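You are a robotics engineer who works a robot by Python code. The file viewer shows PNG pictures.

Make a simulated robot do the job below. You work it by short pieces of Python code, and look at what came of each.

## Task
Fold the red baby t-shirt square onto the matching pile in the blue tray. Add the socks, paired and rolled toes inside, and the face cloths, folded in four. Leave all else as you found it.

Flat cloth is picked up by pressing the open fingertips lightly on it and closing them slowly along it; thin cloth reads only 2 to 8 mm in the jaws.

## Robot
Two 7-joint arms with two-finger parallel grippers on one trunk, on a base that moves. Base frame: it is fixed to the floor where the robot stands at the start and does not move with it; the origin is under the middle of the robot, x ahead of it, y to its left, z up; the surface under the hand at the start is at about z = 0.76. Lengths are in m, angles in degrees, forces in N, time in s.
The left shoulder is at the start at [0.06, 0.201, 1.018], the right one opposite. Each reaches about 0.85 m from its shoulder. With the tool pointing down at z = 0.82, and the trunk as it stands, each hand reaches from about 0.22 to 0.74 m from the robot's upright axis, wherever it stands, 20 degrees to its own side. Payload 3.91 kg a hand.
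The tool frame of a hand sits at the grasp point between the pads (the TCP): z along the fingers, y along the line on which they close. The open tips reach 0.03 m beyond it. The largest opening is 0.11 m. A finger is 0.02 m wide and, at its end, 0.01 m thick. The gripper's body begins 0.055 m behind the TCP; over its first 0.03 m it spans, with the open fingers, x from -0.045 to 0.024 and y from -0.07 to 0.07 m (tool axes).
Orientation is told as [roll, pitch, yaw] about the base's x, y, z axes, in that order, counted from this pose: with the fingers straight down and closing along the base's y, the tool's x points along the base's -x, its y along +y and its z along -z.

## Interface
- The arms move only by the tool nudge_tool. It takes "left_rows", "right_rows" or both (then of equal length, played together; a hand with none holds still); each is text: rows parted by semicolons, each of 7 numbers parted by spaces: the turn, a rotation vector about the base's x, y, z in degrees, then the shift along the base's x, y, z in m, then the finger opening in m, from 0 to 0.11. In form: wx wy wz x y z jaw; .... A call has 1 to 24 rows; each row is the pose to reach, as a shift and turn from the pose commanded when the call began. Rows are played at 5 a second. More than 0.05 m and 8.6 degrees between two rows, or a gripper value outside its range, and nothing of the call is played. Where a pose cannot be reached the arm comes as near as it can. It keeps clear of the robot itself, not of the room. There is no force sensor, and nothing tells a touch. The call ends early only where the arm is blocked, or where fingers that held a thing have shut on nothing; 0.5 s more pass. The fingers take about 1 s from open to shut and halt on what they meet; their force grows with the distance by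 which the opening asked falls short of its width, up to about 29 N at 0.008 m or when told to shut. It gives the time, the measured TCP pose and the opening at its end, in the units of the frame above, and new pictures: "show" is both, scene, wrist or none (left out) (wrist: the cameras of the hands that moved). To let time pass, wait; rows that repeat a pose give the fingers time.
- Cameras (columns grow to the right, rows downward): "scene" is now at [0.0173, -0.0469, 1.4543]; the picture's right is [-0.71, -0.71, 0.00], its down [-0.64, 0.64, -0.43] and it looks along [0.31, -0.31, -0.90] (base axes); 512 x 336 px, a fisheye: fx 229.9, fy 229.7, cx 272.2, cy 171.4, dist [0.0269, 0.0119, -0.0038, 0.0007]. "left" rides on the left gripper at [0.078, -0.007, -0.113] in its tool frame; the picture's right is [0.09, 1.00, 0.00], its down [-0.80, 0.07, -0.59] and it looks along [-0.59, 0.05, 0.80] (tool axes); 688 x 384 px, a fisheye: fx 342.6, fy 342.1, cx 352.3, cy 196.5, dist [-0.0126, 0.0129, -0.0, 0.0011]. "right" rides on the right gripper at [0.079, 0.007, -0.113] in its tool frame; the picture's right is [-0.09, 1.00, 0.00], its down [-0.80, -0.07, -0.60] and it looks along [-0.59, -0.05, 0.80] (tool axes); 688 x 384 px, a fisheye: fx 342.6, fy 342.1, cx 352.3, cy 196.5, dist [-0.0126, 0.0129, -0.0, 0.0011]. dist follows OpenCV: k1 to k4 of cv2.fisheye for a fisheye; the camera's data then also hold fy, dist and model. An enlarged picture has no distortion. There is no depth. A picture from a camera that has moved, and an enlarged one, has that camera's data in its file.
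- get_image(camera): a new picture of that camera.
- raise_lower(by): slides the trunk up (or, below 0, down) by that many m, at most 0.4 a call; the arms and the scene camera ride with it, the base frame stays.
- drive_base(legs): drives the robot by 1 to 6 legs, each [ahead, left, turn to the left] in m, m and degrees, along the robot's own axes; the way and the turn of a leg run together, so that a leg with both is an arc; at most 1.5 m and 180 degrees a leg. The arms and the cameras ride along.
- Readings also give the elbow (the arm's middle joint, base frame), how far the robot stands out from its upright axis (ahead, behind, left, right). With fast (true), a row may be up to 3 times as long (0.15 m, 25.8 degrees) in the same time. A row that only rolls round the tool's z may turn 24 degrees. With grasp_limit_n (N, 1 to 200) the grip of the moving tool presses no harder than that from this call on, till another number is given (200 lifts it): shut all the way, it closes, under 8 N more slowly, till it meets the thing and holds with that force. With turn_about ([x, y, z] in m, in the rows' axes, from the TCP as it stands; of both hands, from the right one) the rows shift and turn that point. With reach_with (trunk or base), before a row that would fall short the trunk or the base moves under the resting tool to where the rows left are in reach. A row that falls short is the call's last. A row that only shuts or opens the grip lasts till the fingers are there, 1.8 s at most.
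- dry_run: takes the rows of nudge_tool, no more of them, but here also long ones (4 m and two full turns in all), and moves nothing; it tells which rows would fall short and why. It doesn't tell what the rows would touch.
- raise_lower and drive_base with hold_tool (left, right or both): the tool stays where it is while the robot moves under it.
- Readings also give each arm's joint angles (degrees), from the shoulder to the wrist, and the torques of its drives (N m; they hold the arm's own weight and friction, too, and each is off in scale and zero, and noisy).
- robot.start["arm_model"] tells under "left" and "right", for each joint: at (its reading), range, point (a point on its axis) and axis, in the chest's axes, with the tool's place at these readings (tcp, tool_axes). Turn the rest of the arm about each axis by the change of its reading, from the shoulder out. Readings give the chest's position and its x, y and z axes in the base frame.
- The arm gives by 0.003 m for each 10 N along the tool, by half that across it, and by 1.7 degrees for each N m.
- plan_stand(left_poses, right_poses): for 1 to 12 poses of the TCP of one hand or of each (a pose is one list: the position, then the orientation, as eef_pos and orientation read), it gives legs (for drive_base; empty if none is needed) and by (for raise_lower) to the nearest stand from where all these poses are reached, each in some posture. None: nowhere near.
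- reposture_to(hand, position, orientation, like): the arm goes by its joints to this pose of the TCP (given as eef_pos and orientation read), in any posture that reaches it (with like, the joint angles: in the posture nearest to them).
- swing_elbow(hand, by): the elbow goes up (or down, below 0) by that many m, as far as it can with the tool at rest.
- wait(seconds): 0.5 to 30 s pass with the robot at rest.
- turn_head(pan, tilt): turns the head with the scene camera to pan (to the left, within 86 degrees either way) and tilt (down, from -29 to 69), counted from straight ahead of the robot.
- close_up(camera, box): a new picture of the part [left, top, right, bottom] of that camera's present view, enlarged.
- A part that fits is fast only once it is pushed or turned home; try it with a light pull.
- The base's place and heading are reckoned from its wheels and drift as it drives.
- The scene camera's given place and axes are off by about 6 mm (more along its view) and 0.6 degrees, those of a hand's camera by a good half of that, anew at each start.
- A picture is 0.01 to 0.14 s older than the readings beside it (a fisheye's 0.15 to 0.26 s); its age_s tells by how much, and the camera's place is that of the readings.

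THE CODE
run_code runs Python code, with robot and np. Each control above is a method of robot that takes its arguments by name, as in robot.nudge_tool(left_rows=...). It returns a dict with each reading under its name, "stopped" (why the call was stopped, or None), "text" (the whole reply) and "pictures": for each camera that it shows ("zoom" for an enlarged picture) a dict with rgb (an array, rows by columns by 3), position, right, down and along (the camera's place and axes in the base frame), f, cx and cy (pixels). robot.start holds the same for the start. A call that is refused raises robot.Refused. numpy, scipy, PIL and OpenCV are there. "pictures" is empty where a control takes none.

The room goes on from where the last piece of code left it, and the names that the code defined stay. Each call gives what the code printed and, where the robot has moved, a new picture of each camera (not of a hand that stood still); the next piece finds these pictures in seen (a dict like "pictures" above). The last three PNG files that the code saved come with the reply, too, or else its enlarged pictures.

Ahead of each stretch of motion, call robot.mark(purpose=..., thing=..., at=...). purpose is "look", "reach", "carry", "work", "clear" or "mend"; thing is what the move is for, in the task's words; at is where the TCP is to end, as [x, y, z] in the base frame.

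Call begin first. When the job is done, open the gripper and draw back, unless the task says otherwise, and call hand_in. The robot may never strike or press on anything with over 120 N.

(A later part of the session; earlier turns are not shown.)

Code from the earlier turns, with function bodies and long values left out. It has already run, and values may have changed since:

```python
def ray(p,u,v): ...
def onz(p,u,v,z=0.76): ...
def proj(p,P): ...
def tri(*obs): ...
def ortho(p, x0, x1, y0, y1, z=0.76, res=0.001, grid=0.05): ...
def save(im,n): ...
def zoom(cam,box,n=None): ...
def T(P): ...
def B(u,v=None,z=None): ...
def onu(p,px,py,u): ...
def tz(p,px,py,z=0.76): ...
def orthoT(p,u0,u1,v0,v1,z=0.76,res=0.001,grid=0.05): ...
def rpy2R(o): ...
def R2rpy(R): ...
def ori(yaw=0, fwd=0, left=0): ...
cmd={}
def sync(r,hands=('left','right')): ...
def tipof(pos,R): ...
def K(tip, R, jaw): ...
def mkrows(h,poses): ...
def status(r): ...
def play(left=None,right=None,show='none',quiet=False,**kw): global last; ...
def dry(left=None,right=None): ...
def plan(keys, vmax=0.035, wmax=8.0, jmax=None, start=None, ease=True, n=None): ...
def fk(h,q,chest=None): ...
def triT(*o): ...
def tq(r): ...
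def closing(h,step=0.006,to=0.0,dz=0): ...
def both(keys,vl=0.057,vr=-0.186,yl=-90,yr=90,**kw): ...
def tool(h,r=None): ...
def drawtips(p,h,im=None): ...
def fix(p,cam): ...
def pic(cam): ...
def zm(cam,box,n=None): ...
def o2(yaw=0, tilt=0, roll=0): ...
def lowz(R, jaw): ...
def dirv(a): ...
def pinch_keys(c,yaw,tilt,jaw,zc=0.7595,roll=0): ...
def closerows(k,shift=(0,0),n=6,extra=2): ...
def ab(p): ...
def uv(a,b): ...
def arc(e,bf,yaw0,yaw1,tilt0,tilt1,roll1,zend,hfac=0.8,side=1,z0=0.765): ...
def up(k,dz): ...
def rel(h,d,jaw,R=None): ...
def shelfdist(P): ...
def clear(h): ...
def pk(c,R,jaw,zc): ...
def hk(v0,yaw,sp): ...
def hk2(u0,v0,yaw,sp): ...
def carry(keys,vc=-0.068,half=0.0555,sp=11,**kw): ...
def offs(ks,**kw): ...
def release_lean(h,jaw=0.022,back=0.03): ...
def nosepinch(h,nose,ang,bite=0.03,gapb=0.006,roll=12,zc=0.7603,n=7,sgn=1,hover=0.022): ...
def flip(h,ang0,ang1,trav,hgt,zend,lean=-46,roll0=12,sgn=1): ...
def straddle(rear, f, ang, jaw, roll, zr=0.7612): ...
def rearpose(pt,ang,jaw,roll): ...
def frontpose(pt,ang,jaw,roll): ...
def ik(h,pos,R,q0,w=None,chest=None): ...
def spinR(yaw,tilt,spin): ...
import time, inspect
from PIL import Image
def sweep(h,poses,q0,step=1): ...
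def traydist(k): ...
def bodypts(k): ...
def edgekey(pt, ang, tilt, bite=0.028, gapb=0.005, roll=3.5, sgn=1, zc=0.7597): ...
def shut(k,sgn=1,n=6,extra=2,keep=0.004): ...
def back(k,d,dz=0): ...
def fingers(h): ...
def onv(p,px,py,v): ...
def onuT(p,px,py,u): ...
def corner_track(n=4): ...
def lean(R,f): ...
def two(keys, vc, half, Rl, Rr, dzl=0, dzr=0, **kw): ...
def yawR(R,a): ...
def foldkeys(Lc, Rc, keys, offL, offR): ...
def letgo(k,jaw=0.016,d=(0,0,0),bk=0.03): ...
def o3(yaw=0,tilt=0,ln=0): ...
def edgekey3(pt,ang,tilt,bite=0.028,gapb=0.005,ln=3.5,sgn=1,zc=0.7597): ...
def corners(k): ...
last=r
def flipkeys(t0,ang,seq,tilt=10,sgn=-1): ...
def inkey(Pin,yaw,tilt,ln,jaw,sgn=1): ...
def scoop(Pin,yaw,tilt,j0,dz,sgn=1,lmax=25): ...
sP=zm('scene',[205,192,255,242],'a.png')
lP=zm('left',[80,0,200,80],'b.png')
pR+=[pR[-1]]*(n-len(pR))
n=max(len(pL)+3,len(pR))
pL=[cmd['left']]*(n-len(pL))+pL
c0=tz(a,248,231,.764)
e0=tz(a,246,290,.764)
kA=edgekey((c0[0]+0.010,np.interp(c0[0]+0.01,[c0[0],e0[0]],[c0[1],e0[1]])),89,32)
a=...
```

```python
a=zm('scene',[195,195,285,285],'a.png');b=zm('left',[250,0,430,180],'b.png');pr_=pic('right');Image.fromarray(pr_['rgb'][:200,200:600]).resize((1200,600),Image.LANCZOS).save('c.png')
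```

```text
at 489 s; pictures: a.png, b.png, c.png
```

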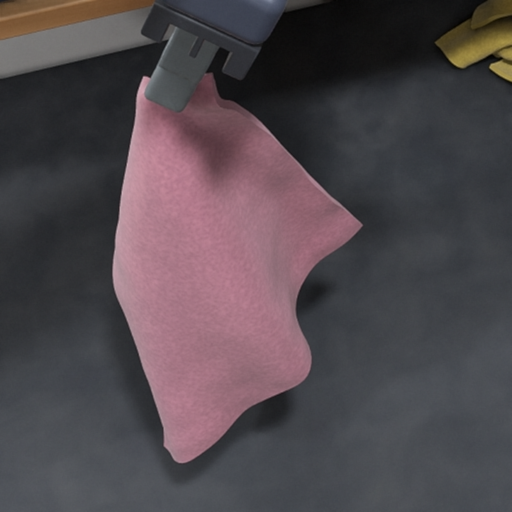

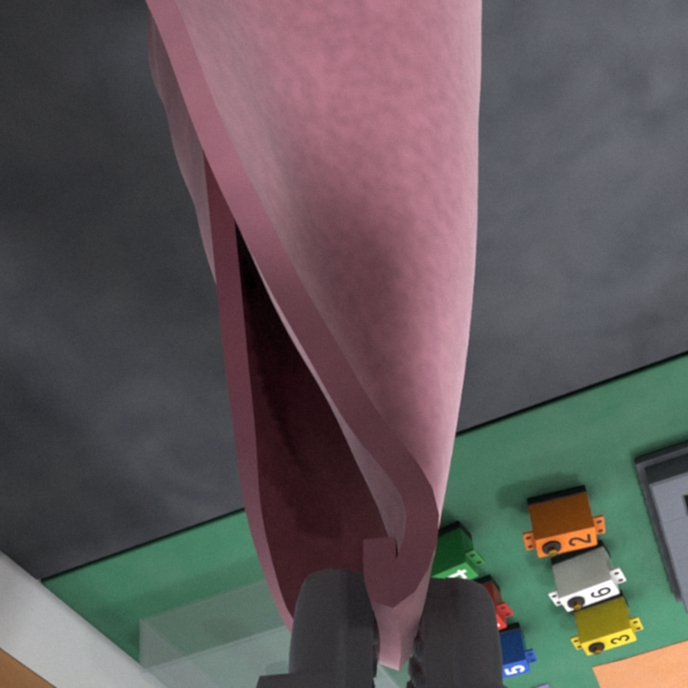

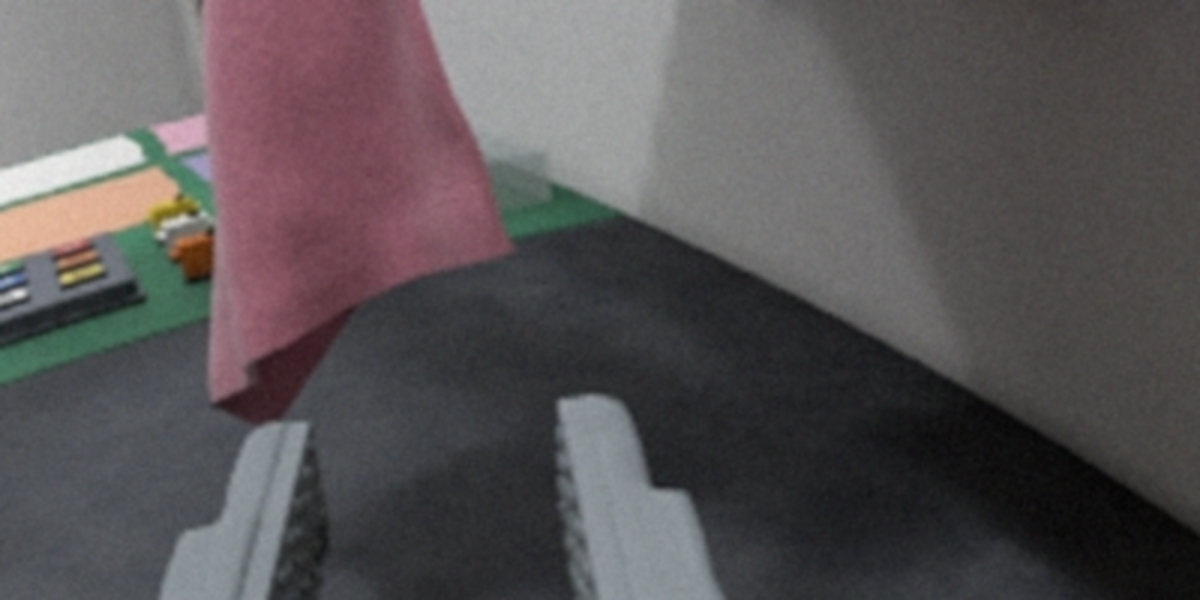

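```python
c=zm('right',[250,0,420,170],'c.png')
def ipx(p,x,y): return proj(p,B(*x)) 
D,e=triT((a,363,226),(pr_,371,83.3));print(D,e)
print(triT((a,305,280),(pr_,333,93)),triT((a,310,372),(pr_,283,121)),triT((a,300,170),(pr_,354,40)))
```

```text
[ 0.5382 -0.2971  0.9423] [0.0, 0.0]
(array([ 0.5204, -0.253 ,  0.9251]), [0.0021, 0.0021]) (array([ 0.469 , -0.243 ,  0.9064]), [0.0029, 0.0029]) (array([ 0.5526, -0.2617,  0.9812]), [0.0118, 0.0118])
at 489 s; pictures: c.png
```

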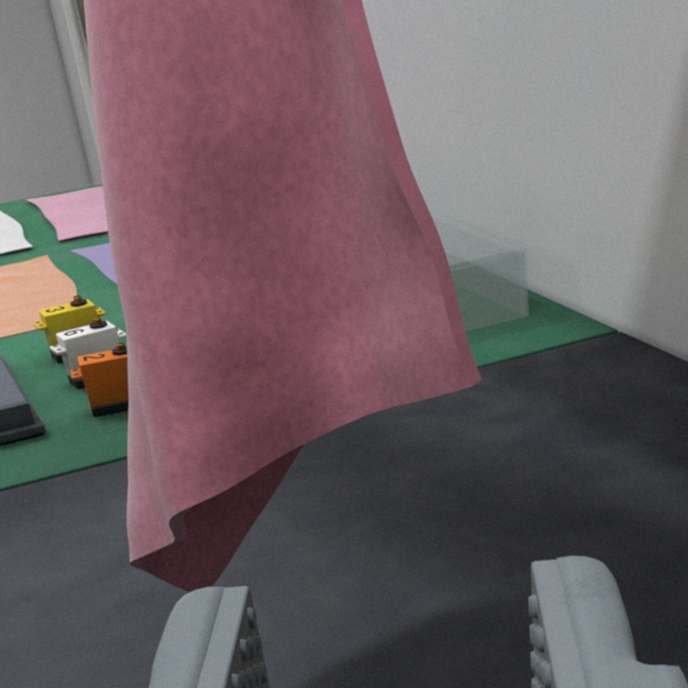

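```python
R_=o2(-80,-90);zv=T(R_[:,2]);tgt=D+zv*0.02+[0,0,0.006]
robot.mark(purpose='reach',thing='pink face cloth, second corner',at=B(*tgt).tolist())
pl=plan({'right':[K(tgt-zv*0.095+[-0.012,0,0],o2(-88,-90),0.036),K(tgt-zv*0.048,R_,0.034)]},vmax=[0.022,0.015],wmax=6);r=dry(**pl)
if 'every row' in r['text']:
    r=play(**pl);print(clear('right'))
    a=zm('scene',[215,205,295,285],'a.png');c=zm('right',[260,20,430,190],'c.png')
```

```text
every row is in reach
t=490.9 stopped=None
 left tip [ 0.5148 -0.1993  1.1499] err [-0.1  0.5 -0.2] rot 0.5 gap 0.0054 elbow [ 0.37 -0.01  1.4 ] q [-28  48  34  75 -50 106 128]
 right tip [ 0.5429 -0.3255  0.9485] err [-0.4 -0.9  0.2] rot 0.5 gap 0.0360 elbow [ 0.45 -0.52  1.23] q [ 17  67 -17  80  58 101  24]
0.101
at 491 s; pictures: scene, right, a.png, c.png
```

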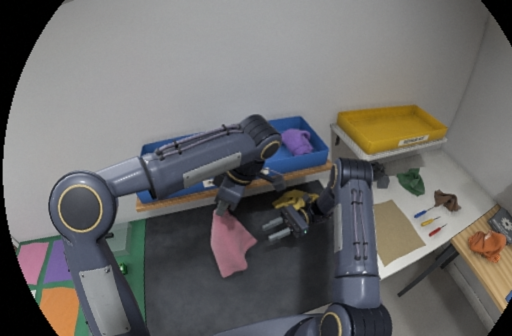

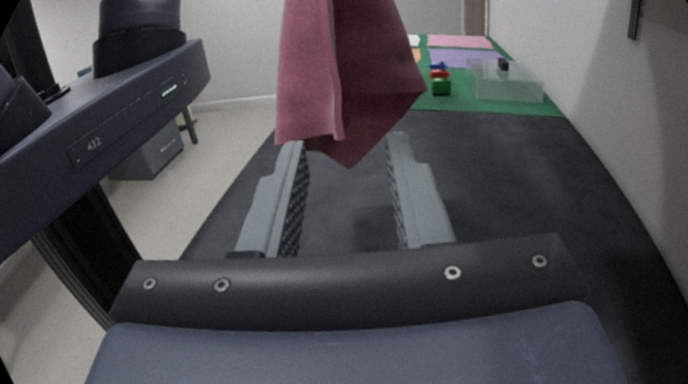

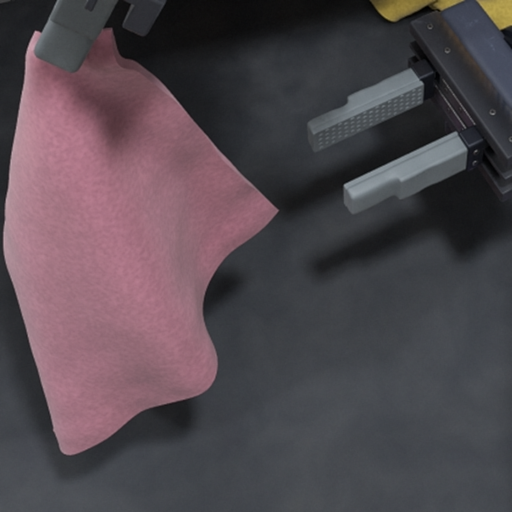

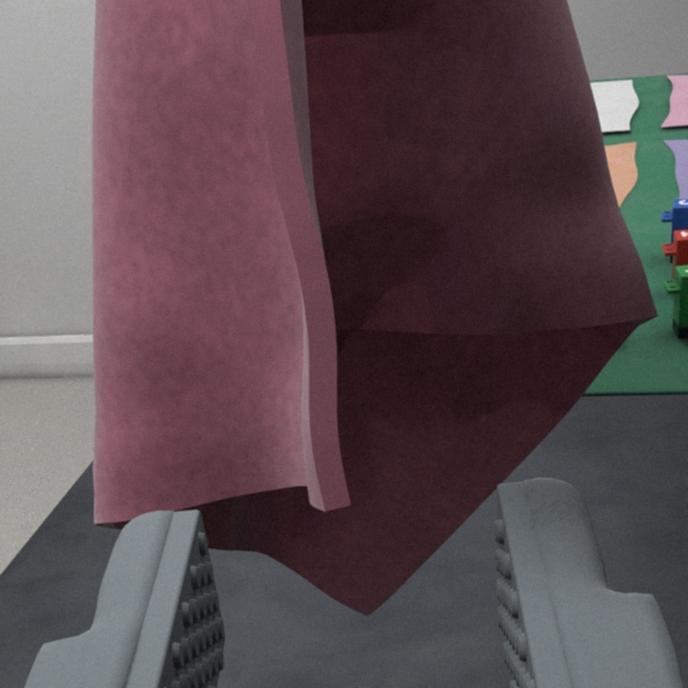

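```python
D,e=triT((a,279,210),(c,336,508));print(D,e)
tgt=D+zv*0.021+[0,0,0.006]
rows=plan({'right':[K(tgt-zv*0.018,R_,0.03),K(tgt-zv*0.004,R_,0.02)]},vmax=0.011,ease=False)['right']+[K(tgt-zv*0.002,R_,0.01),K(tgt,R_,0.0),K(tgt,R_,0.0)]
r=play(right=rows)
c=zm('right',[295,110,395,210],'c.png');a=zm('scene',[225,215,285,275],'a.png')
```

```text
[ 0.5343 -0.2949  0.9393] [0.0004, 0.0004]
t=492.8 stopped=None
 left tip [ 0.5147 -0.1993  1.1494] err [-0.3  0.8 -0.5] rot 0.2 gap 0.0054 elbow [ 0.37 -0.01  1.4 ] q [-28  47  34  76 -50 105 128]
 right tip [ 0.5306 -0.2746  0.9446] err [-0.2 -0.4 -0.7] rot 0.3 gap 0.0028 elbow [ 0.45 -0.5   1.24] q [ 14  67 -14  86  61  95  21]
at 493 s; pictures: scene, right, c.png, a.png
```

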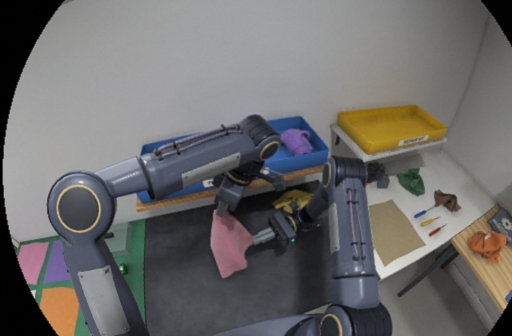

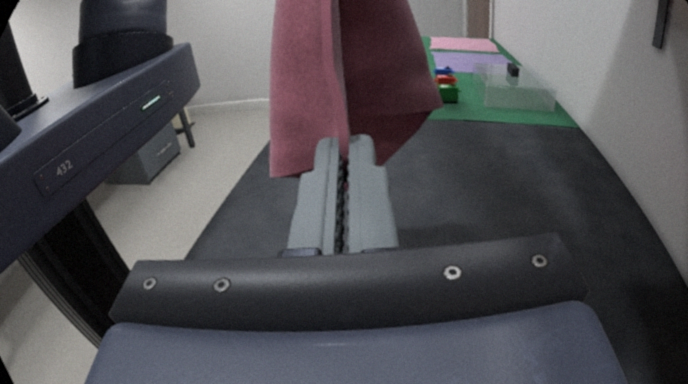

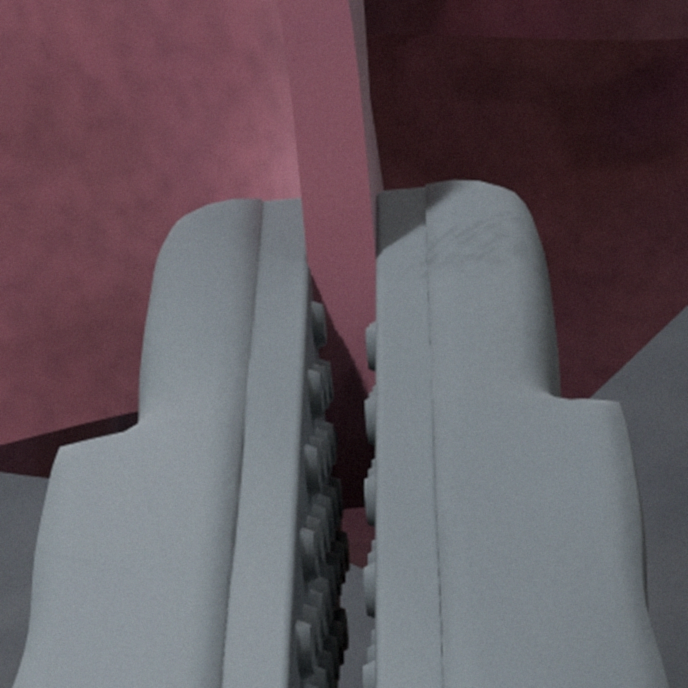

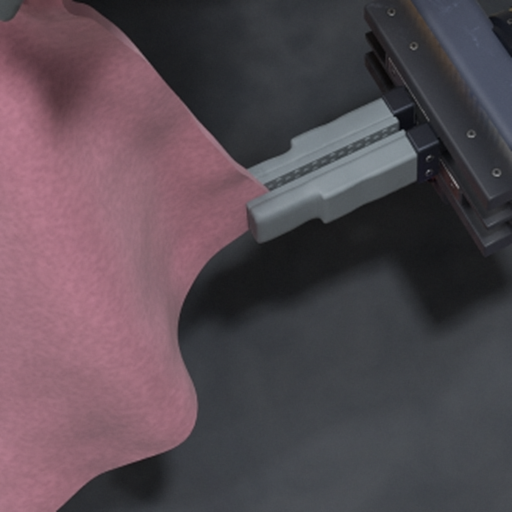

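```python
robot.mark(purpose='work',thing='pink face cloth: spread by two corners',at=B(0.44,-0.375,1.04).tolist())
kl=[K((0.495,-0.185,1.115),o2(72,-4,4),0),K((0.465,-0.17,1.065),o2(84,-36),0),K((0.44,-0.163,1.026),o2(90,-64),0)]
kr=[K((0.505,-0.315,0.965),o2(-85,-68),0),K((0.47,-0.36,0.995),o2(-88,-45),0),K((0.44,-0.377,1.02),o2(-90,-24),0)]
pl=plan({'left':kl,'right':kr},vmax=0.025,wmax=7.5)
print([round(float(np.linalg.norm(tipof(*l[:2])-tipof(*r_[:2]))),3) for l,r_ in zip(pl['left'],pl['right'])])
r=dry(**pl)
if 'every row' in r['text']:
    r=play(**pl);a=zm('scene',[195,205,315,325],'a.png')
```

```text
[0.215, 0.21, 0.205, 0.201, 0.198, 0.197, 0.197, 0.199, 0.201, 0.203, 0.206, 0.209, 0.213, 0.214]
every row is in reach
t=496.7 stopped=None
 left tip [ 0.4398 -0.1624  1.0259] err [-0.3  0.6 -0.2] rot 0.2 gap 0.0054 elbow [0.3  0.3  1.25] q [ 57  53  64 128  -4  25  90]
 right tip [ 0.4399 -0.3771  1.0201] err [-0.3 -0.2  0.1] rot 0.4 gap 0.0028 elbow [ 0.22 -0.45  1.46] q [-32  15 -48 122  20  50  62]
at 497 s; pictures: scene, right, left, a.png
```

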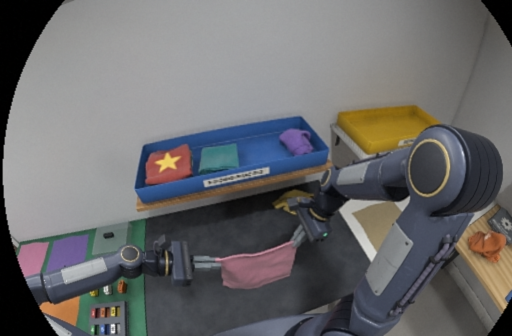

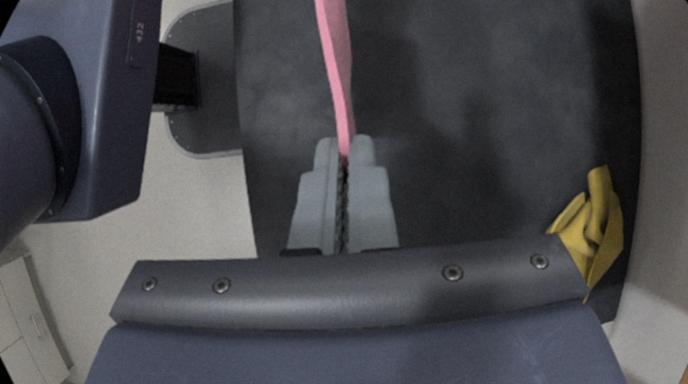

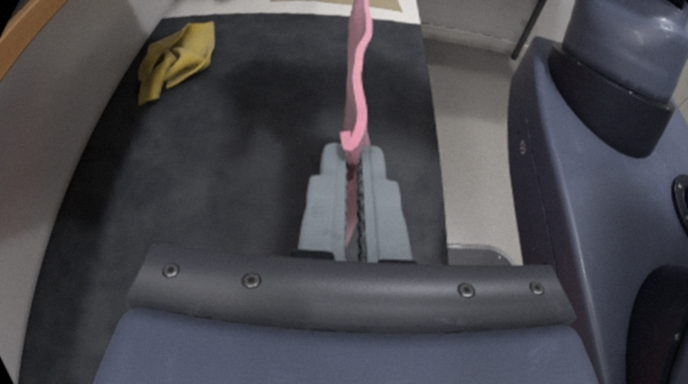

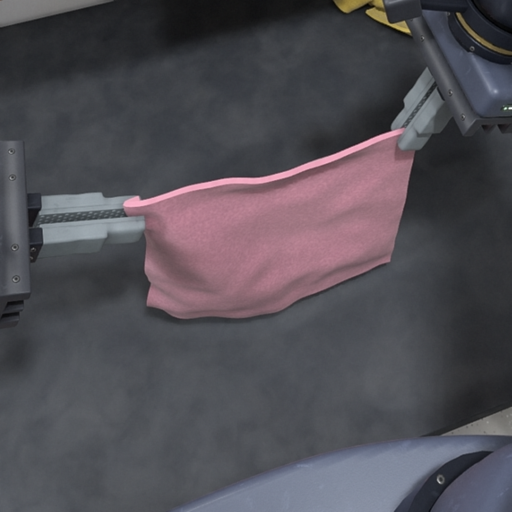

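```python
robot.mark(purpose='work',thing='pink face cloth: lay down and fold in half',at=B(0.61,-0.378,0.90).tolist())
ks=[(0.456,1.004,3),(0.51,0.975,9),(0.572,0.925,18),(0.612,0.876,26)]
pl=two(ks,-0.27,0.1085,o2(90,-65),o2(-90,-23),dzl=0,dzr=-0.006,vmax=0.018)
r=dry(**pl)
if 'every row' in r['text']:
    r=play(**pl);print(clear('left'),clear('right'))
    a=zm('scene',[195,200,310,315],'a.png');b=zm('left',[305,100,405,200],'b.png')
```

```text
every row is in reach
t=500.2 stopped=None
 left tip [ 0.6114 -0.1611  0.8757] err [-0.5  0.4 -0.3] rot 0.2 gap 0.0054 elbow [0.37 0.27 1.07] q [ 50  86  56  93 -23  28  60]
 right tip [ 0.6112 -0.3798  0.8695] err [-0.8 -1.4 -0.5] rot 0.2 gap 0.0028 elbow [ 0.38 -0.52  1.34] q [ 13  45  -5 109  72  15  -4]
0.136 0.115
at 500 s; pictures: scene, right, left, a.png, b.png
```

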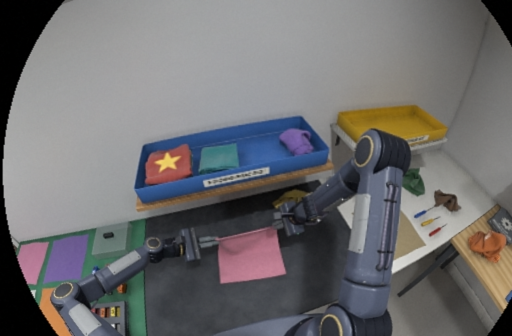

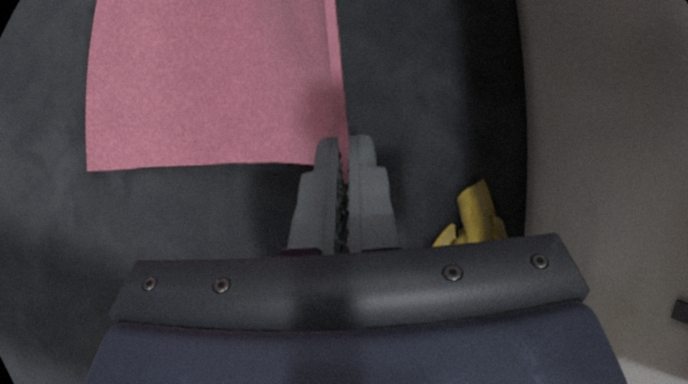

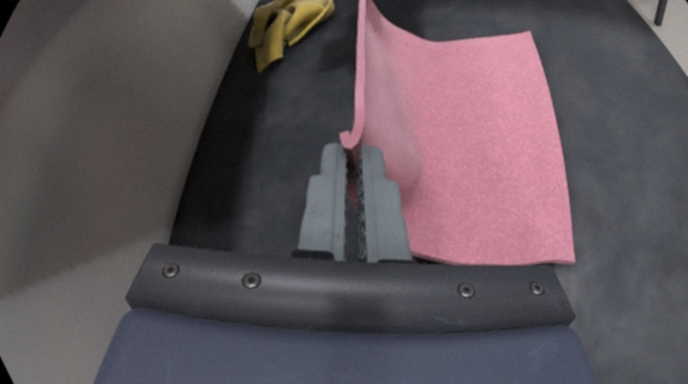

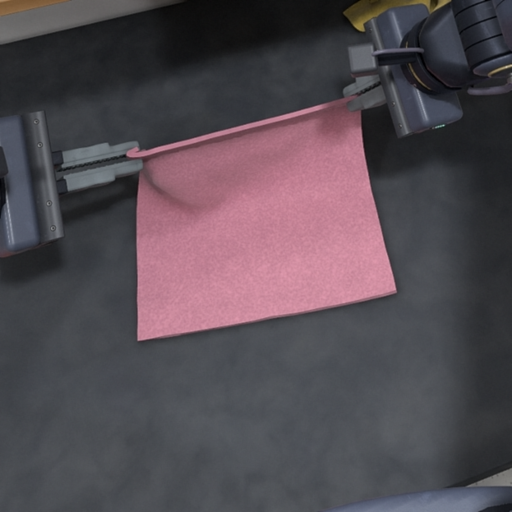

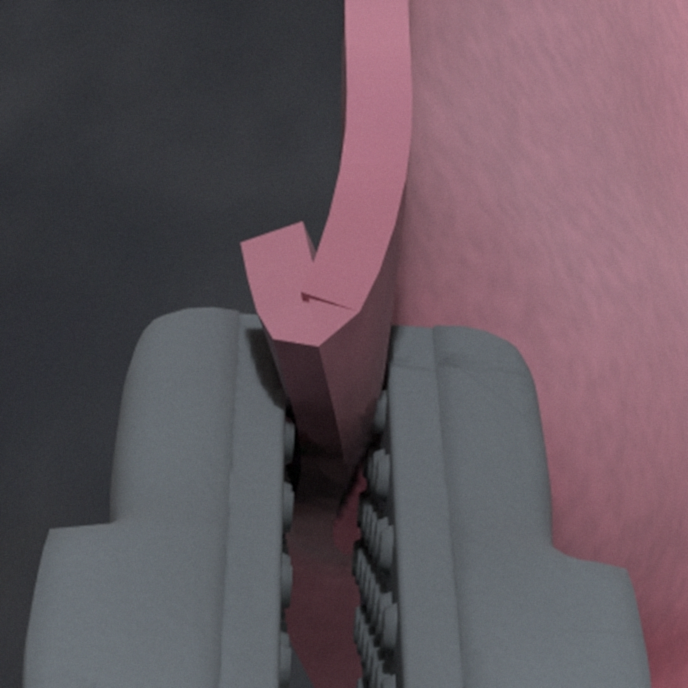

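```python
pl_=pic('left');pr_=pic('right')
Ls=[tz(a,138,338,.764),tz(pl_,574,261,.764)];Rs=[tz(a,397,290,.764),tz(pr_,88,170,.764),tz(pl_,530,32,.764)];print(Ls,Rs)
Lc=np.mean(Ls,0)[:2];Rc=np.mean(Rs[:2],0)[:2];print(np.linalg.norm(Lc-Rc))
print('left corner in the jaws',triT((a,128,153),(b,300,300)))
FK=[(0.112,0.10,28,o2(90,-62),o2(-90,-22)),(0.076,0.076,31,o2(90,-56),o2(-90,-21)),(0.048,0.05,32,o2(90,-50),o2(-90,-20))]
ks=foldkeys(Lc,Rc,FK,(0.019,0.015),(0.013,0.015))
for h in ks: print([(tipof(*k[:2]).round(3).tolist(),round(float(bodypts(k)[:,2].min()),3)) for k in ks[h]])
pl=plan(ks,vmax=0.014);r=dry(**pl)
```

```text
[array([ 0.4949, -0.1274,  0.764 ]), array([ 0.4917, -0.1321,  0.764 ])] [array([ 0.4597, -0.3763,  0.764 ]), array([ 0.4527, -0.373 ,  0.764 ]), array([ 0.4581, -0.38  ,  0.764 ])]
0.24767248721724025
left corner in the jaws (array([ 0.6048, -0.1556,  0.9   ]), [0.0006, 0.0006])
[([0.601, -0.165, 0.863], 0.83), ([0.565, -0.16, 0.838], 0.811), ([0.536, -0.155, 0.812], 0.792)]
[([0.568, -0.378, 0.863], 0.885), ([0.532, -0.373, 0.838], 0.857), ([0.504, -0.369, 0.812], 0.829)]
every row is in reach
at 500 s; pictures: scene
```

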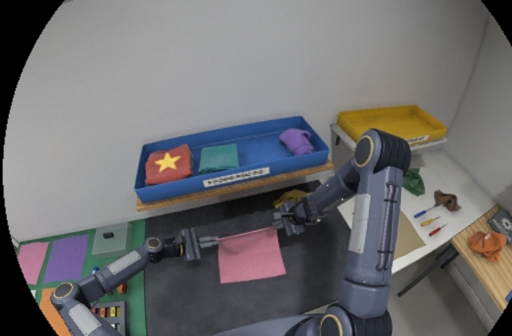

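```python
FK=[(0.137,0.108,27,o2(90,-64),o2(-90,-23)),(0.112,0.10,28,o2(90,-62),o2(-90,-22)),(0.076,0.076,31,o2(90,-56),o2(-90,-21)),(0.048,0.05,32,o2(90,-50),o2(-90,-20))]
offL,offR=(0.019,0.023),(0.013,0.015)
ks=foldkeys(Lc,Rc,FK,offL,offR)
pl=plan(ks,vmax=0.013);r=dry(**pl)
if 'every row' in r['text']:
    r=play(**pl)
    a=zm('scene',[200,215,305,320],'a.png');b=zm('left',[200,0,520,260],'b.png');c=zm('right',[180,0,500,260],'c.png')
```

```text
every row is in reach
t=503.5 stopped=None
 left tip [ 0.54   -0.1558  0.8086] err [-0.6  0.4  0.2] rot 0.4 gap 0.0054 elbow [0.37 0.28 1.1 ] q [ 49  81  42 107 -34   9  60]
 right tip [ 0.5034 -0.3696  0.8114] err [-0.4 -1.  -0.4] rot 0.1 gap 0.0028 elbow [ 0.44 -0.44  1.3 ] q [ -1  59 -24 132 149  48 -70]
at 504 s; pictures: scene, right, left, a.png, b.png, c.png
```

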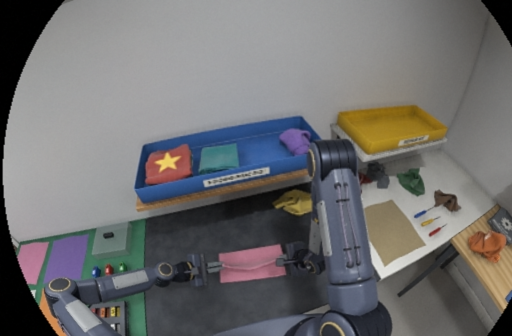

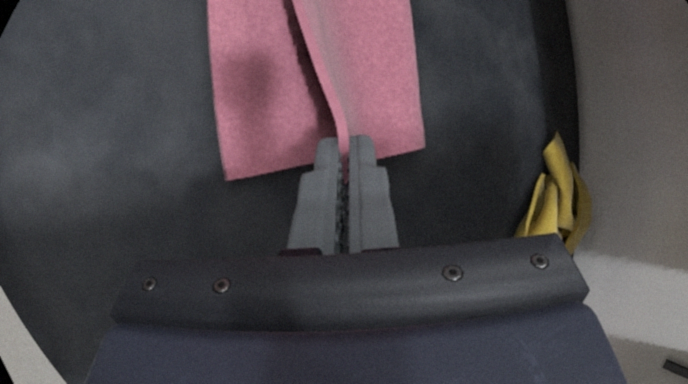

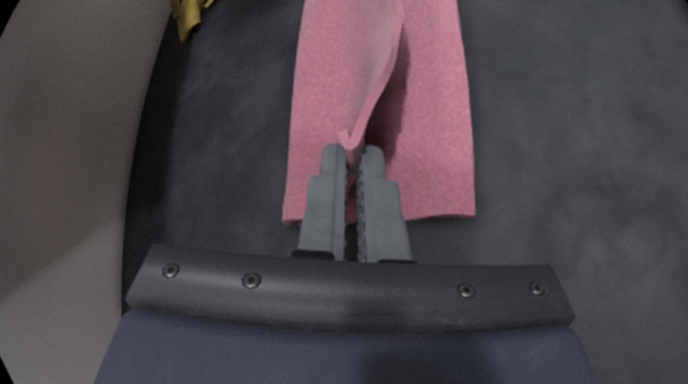

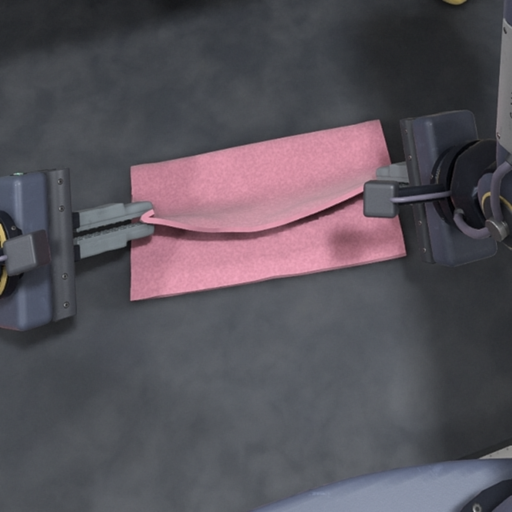

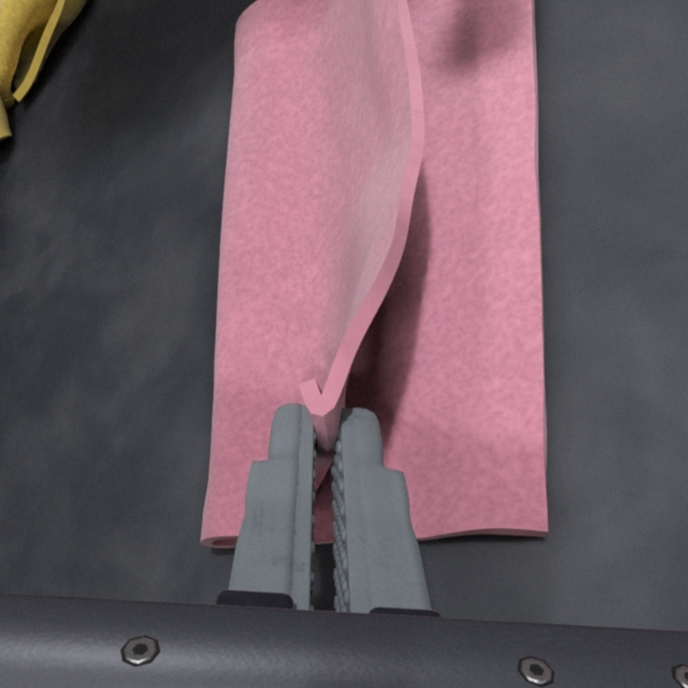

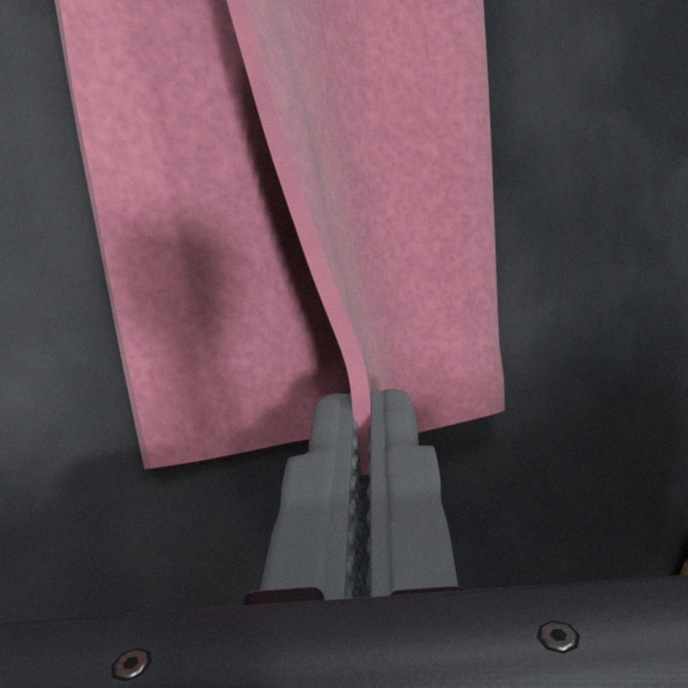

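```python
L1=tz(b,545,531,.764);Lf=tz(b,201,542,.766);R1=tz(c,149,468,.764);Rf=tz(c,505,408,.767)
print(L1,Lf,np.linalg.norm(L1-Lf),'\n',R1,Rf,np.linalg.norm(R1-Rf))
for n,p1,p2 in (('L',(131,299),(131,167)),('M',(270,277),(255,142)),('R',(406,254),(379,121))):
    s1,s2=tz(a,*p1,.764),tz(a,*p2,.768);print(n,s1.round(4),s2.round(4),np.linalg.norm(s1-s2).round(4))
```

```text
[ 0.4944 -0.1307  0.764 ] [ 0.6182 -0.1498  0.766 ] 0.12534870925392796 
 [ 0.4523 -0.3732  0.764 ] [ 0.5907 -0.3952  0.767 ] 0.14016017210653584
L [ 0.4961 -0.1278  0.764 ] [ 0.618  -0.1455  0.768 ] 0.1233
M [ 0.4755 -0.2502  0.764 ] [ 0.6055 -0.2684  0.768 ] 0.1313
R [ 0.4559 -0.3746  0.764 ] [ 0.5881 -0.3954  0.768 ] 0.1339
at 504 s; pictures: none, as the robot has not moved
```

```python
Lc,Rc=(0.495,-0.1295),(0.454,-0.374)
kl=foldkeys(Lc,Rc,[(0.062,0.072,31,o2(90,-52),o2(-90,-20)),(0.075,0.085,30,o2(90,-54),o2(-90,-20)),(0.058,0.072,31,o2(90,-52),o2(-90,-20)),(0.044,0.052,32,o2(90,-50),o2(-90,-20))],(0.018,0.023),(0.012,0.015))
kr=foldkeys(Lc,Rc,[(0.070,0.085,28,o2(90,-52),o2(-90,-20)),(0.086,0.106,26,o2(90,-54),o2(-90,-20)),(0.062,0.086,29,o2(90,-52),o2(-90,-20)),(0.043,0.056,31,o2(90,-50),o2(-90,-20))],(0.018,0.023),(0.012,0.015))
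pl=plan({'left':kl['left'],'right':kr['right']},vmax=0.013);r=dry(**pl)
if 'every row' in r['text']:
    r=play(**pl)
    a=zm('scene',[200,215,305,320],'a.png');b=zm('left',[200,0,520,260],'b.png');c=zm('right',[180,0,500,260],'c.png')
```

```text
every row is in reach
t=507.0 stopped=None
 left tip [ 0.5377 -0.1542  0.8101] err [-0.4  0.8 -0.2] rot 0.3 gap 0.0054 elbow [0.37 0.28 1.1 ] q [ 50  81  42 107 -33  10  59]
 right tip [ 0.4963 -0.3695  0.818 ] err [-0.5 -0.4  0.1] rot 0.3 gap 0.0028 elbow [ 0.44 -0.44  1.31] q [ -2  58 -25 134 150  48 -70]
at 507 s; pictures: scene, right, a.png, b.png, c.png
```

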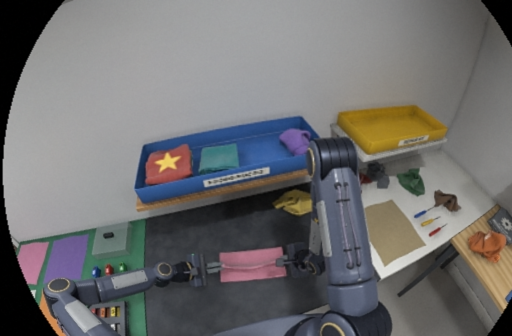

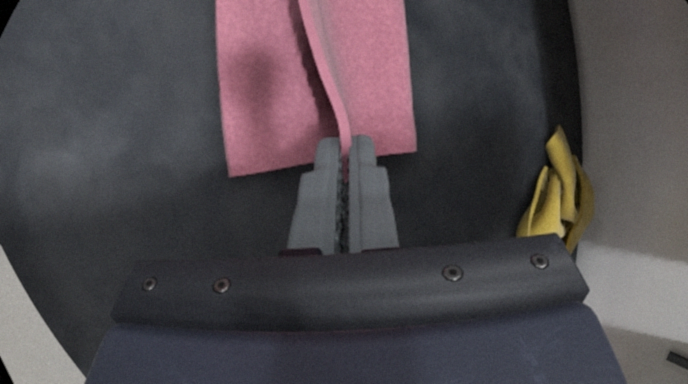

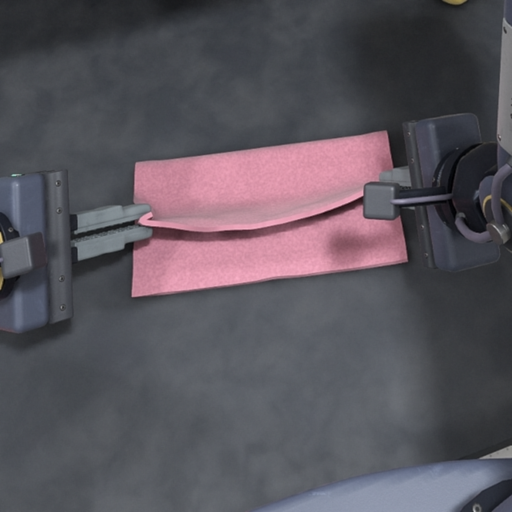

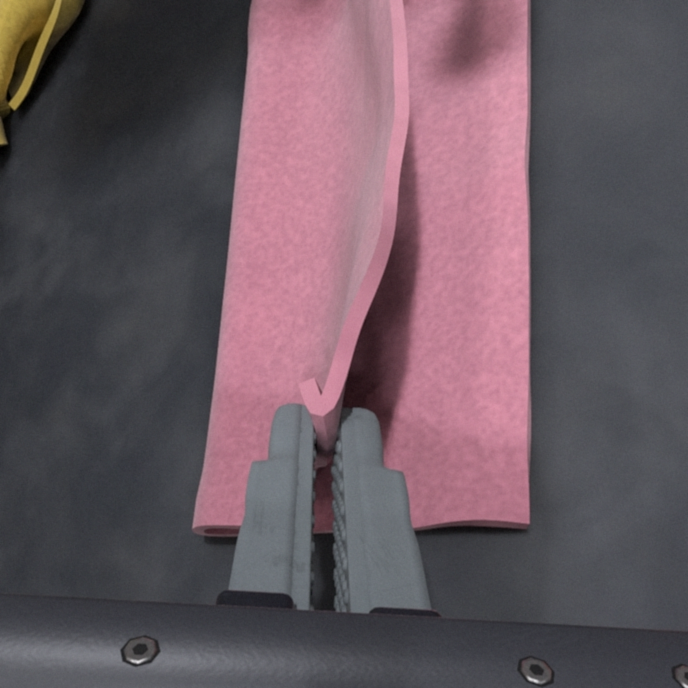

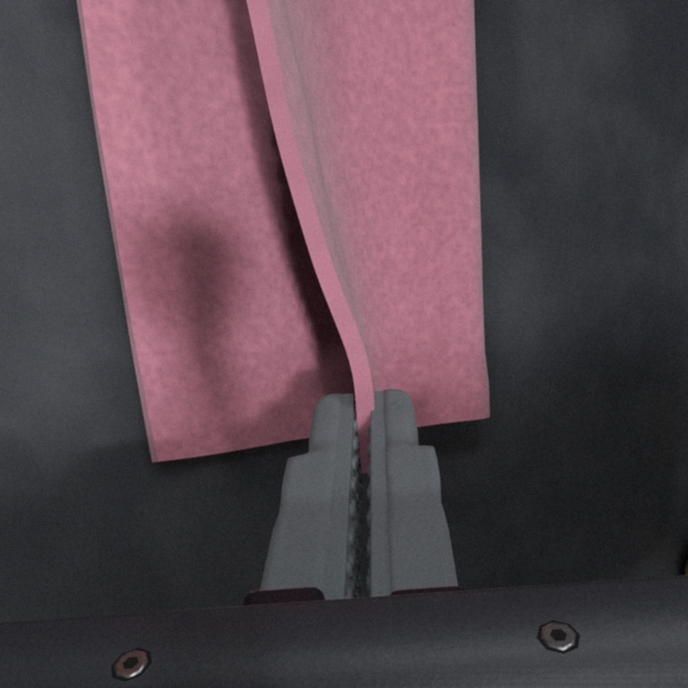

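```python
L1=tz(b,527,523,.764);Lf=tz(b,193,528,.766);R1=tz(c,157,461,.764);Rf=tz(c,490,416,.767)
print(L1,Lf,np.linalg.norm(L1-Lf),'\n',R1,Rf,np.linalg.norm(R1-Rf))
for n,p1,p2 in (('L',(133,296),(135,163)),('M',(270,277),(260,149)),('R',(408,260),(386,131))):
    s1,s2=tz(a,*p1,.764),tz(a,*p2,.768);print(n,s1.round(4),s2.round(4),np.linalg.norm(s1-s2).round(4))
```

```text
[ 0.4972 -0.1322  0.764 ] [ 0.6212 -0.1562  0.766 ] 0.12630384813576337 
 [ 0.4481 -0.3725  0.764 ] [ 0.5784 -0.3993  0.767 ] 0.1330324044433573
L [ 0.4981 -0.1299  0.764 ] [ 0.621  -0.1499  0.768 ] 0.1246
M [ 0.4756 -0.2503  0.764 ] [ 0.5966 -0.2715  0.768 ] 0.123
R [ 0.4504 -0.3746  0.764 ] [ 0.5754 -0.3986  0.768 ] 0.1274
at 507 s; pictures: none, as the robot has not moved
```

```python
def letgo2(k,d,jaw=0.018):
    p,R,j=k;t=tipof(p,R);y=T(R[:,1]);y=y if y[2]>0 else -y;d=np.array(d);t1=t+y*(jaw/2-0.003)
    return [K(t+(t1-t)*0.5,R,jaw*0.5),K(t1,R,jaw),K(t1+d*0.08,R,jaw),K(t1+d*0.3,R,jaw),K(t1+d*0.65,R,jaw+0.003),K(t1+d,R,jaw+0.006)]
Lc,Rc=(0.4975,-0.131),(0.449,-0.3735)
ks=foldkeys(Lc,Rc,[(0.032,0.034,34,o2(90,-43),o2(-90,-16)),(0.020,0.018,34,o2(90,-35),o2(-90,-12))],(0.018,0.021),(0.012,0.015))
for h in ks: print([(tipof(*k[:2]).round(3).tolist(),round(float(bodypts(k)[:,2].min()),3)) for k in ks[h]])
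pl=plan(ks,vmax=0.009,wmax=6,ease=False)
d=-0.016*dirv(-11)+[0,0,0.027]
for h in pl: pl[h]+=letgo2(pl[h][-1],d)
r=dry(**pl)
if 'every row' in r['text']:
    r=play(**pl)
    a=zm('scene',[200,215,305,320],'a.png');b=zm('left',[200,0,520,260],'b.png');c=zm('right',[180,0,500,260],'c.png')
```

```text
[([0.527, -0.155, 0.794], 0.781), ([0.516, -0.153, 0.778], 0.775)]
[([0.481, -0.368, 0.795], 0.814), ([0.468, -0.365, 0.779], 0.801)]
right hand would fall short: row 6, 7 (row 6: joint 5 at its end (1 is at the shoulder); short by 0.006 m and 1.0 degrees; another posture of the arm reaches the last pose; with reach_with the robot looks for a place from which the rows are in reach)
at 507 s; pictures: scene
```

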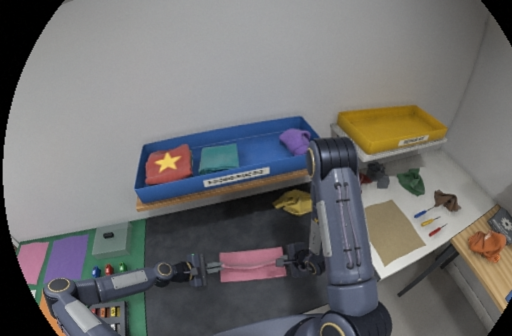

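```python
ks['right']=foldkeys(Lc,Rc,[(0.031,0.034,29,o2(90,-43),o2(-90,-22)),(0.019,0.018,28,o2(90,-35),o2(-90,-22))],(0.018,0.021),(0.013,0.015))['right']
pl=plan(ks,vmax=0.009,wmax=6,ease=False)
for h in pl: pl[h]+=letgo2(pl[h][-1],d)
r=dry(**pl)
if 'every row' in r['text']:
    r=play(**pl)
    a=zm('scene',[200,215,305,320],'a.png');b=zm('left',[200,0,520,260],'b.png');c=zm('right',[180,0,500,260],'c.png')
```

```text
every row is in reach
t=510.1 stopped=None
 left tip [ 0.5046 -0.1508  0.8085] err [-0.6  0.2  0.1] rot 0.2 gap 0.0244 elbow [0.43 0.21 1.2 ] q [ 31  68  22 122 -24 -20  64]
 right tip [ 0.4572 -0.363   0.8084] err [-0.  -1.  -0.4] rot 0.1 gap 0.0236 elbow [ 0.45 -0.44  1.29] q [  0  61 -25 138 149  53 -70]
at 510 s; pictures: scene, right, left, a.png, b.png, c.png
```

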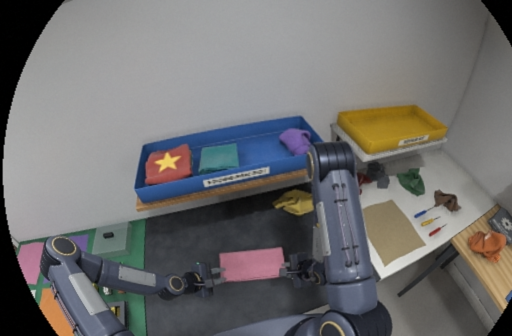

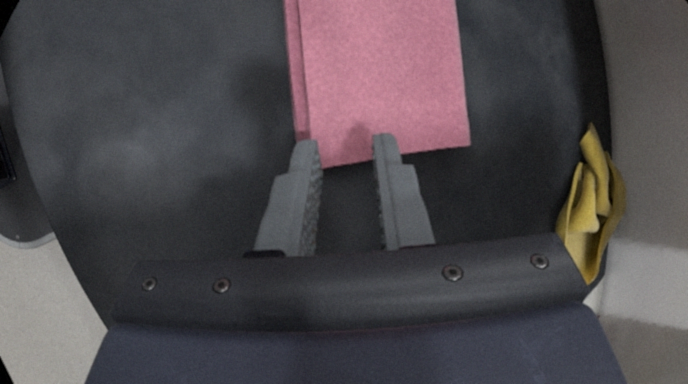

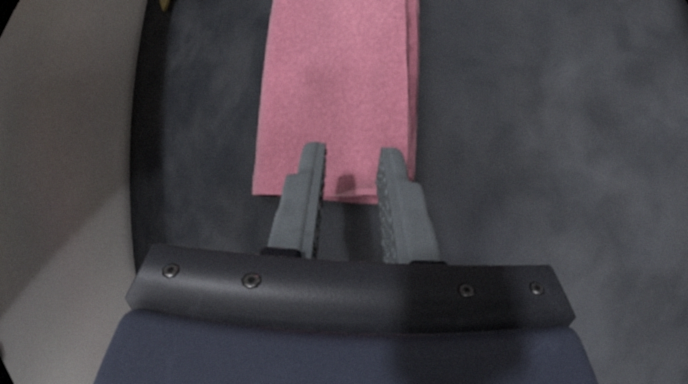

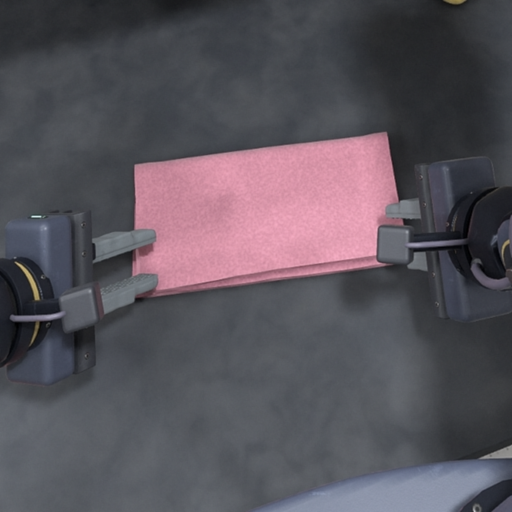

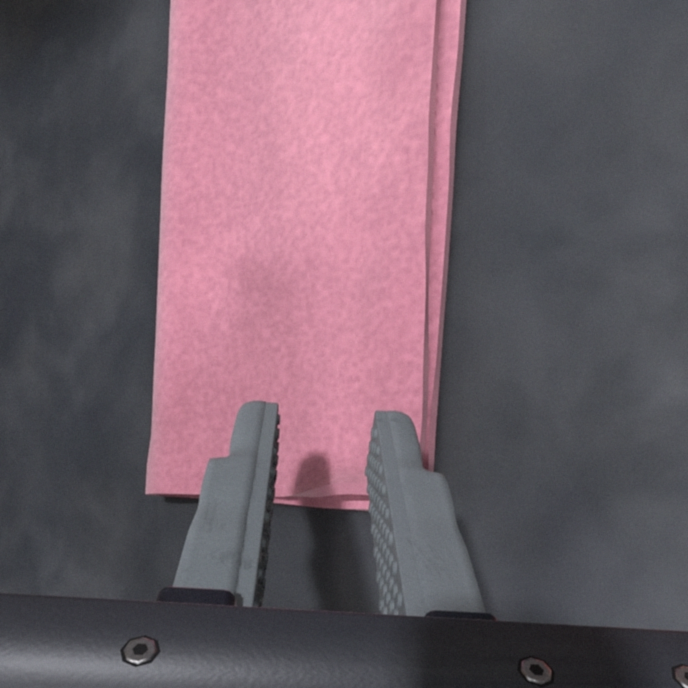

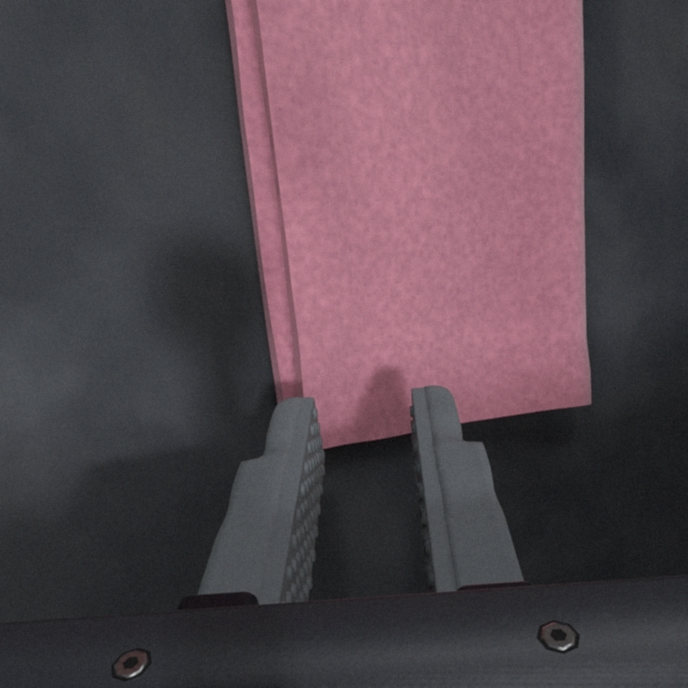

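```python
print(tz(b,146,494,.766),tz(b,367,509,.764),tz(c,592,404,.767),tz(c,326,448,.767),tz(a,135,165,.768),tz(a,387,133,.768))
kE=edgekey3((0.546,-0.1385),-100,14,bite=0.031,gapb=0.005,ln=7,sgn=-1);print(corners(kE))
robot.mark(purpose='reach',thing='pink face cloth, short end',at=kE[0].tolist())
pl=plan({'right':[K((0.49,-0.34,0.835),o3(-70,0,14),0.028),K((0.53,-0.23,0.83),o3(-25,12,0),0.034),up(kE,0.018)],
         'left':[K((0.49,-0.07,0.85),lean(o2(86,-45),16),0.027),K((0.48,0.03,0.89),o2(90,-58),0.03),K((0.47,0.06,0.90),o2(90,-62),0.032)]},vmax=[0.028,0.032,0.022])
r=dry(**pl)
if 'every row' in r['text']:
    r=play(**pl);c=zm('right',[100,0,480,280],'c.png');print(fingers('right'),clear('right'))
```

```text
[ 0.6217 -0.1525  0.766 ] [ 0.5171 -0.1343  0.764 ] [ 0.5781 -0.399   0.767 ] [ 0.4586 -0.3761  0.767 ] [ 0.6186 -0.1498  0.768 ] [ 0.5727 -0.3988  0.768 ]
[[0.5406, -0.1693, 0.7649], [0.5468, -0.1339, 0.7604]]
every row is in reach
t=513.9 stopped=None
 left tip [0.4693 0.0608 0.9003] err [-0.7  0.8  0.3] rot 0.3 gap 0.0304 elbow [0.23 0.34 1.2 ] q [ 76  60  49 100  -9  60  62]
 right tip [ 0.5536 -0.1528  0.7823] err [ 0.2  0.1 -0.7] rot 0.2 gap 0.0348 elbow [ 0.41 -0.23  1.29] q [-37  75  -8  91 128 -30 -90]
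[array([ 0.541 , -0.1684,  0.782 ]), array([ 0.5469, -0.1344,  0.7778])] 0.145
at 514 s; pictures: scene, right, left, c.png
```

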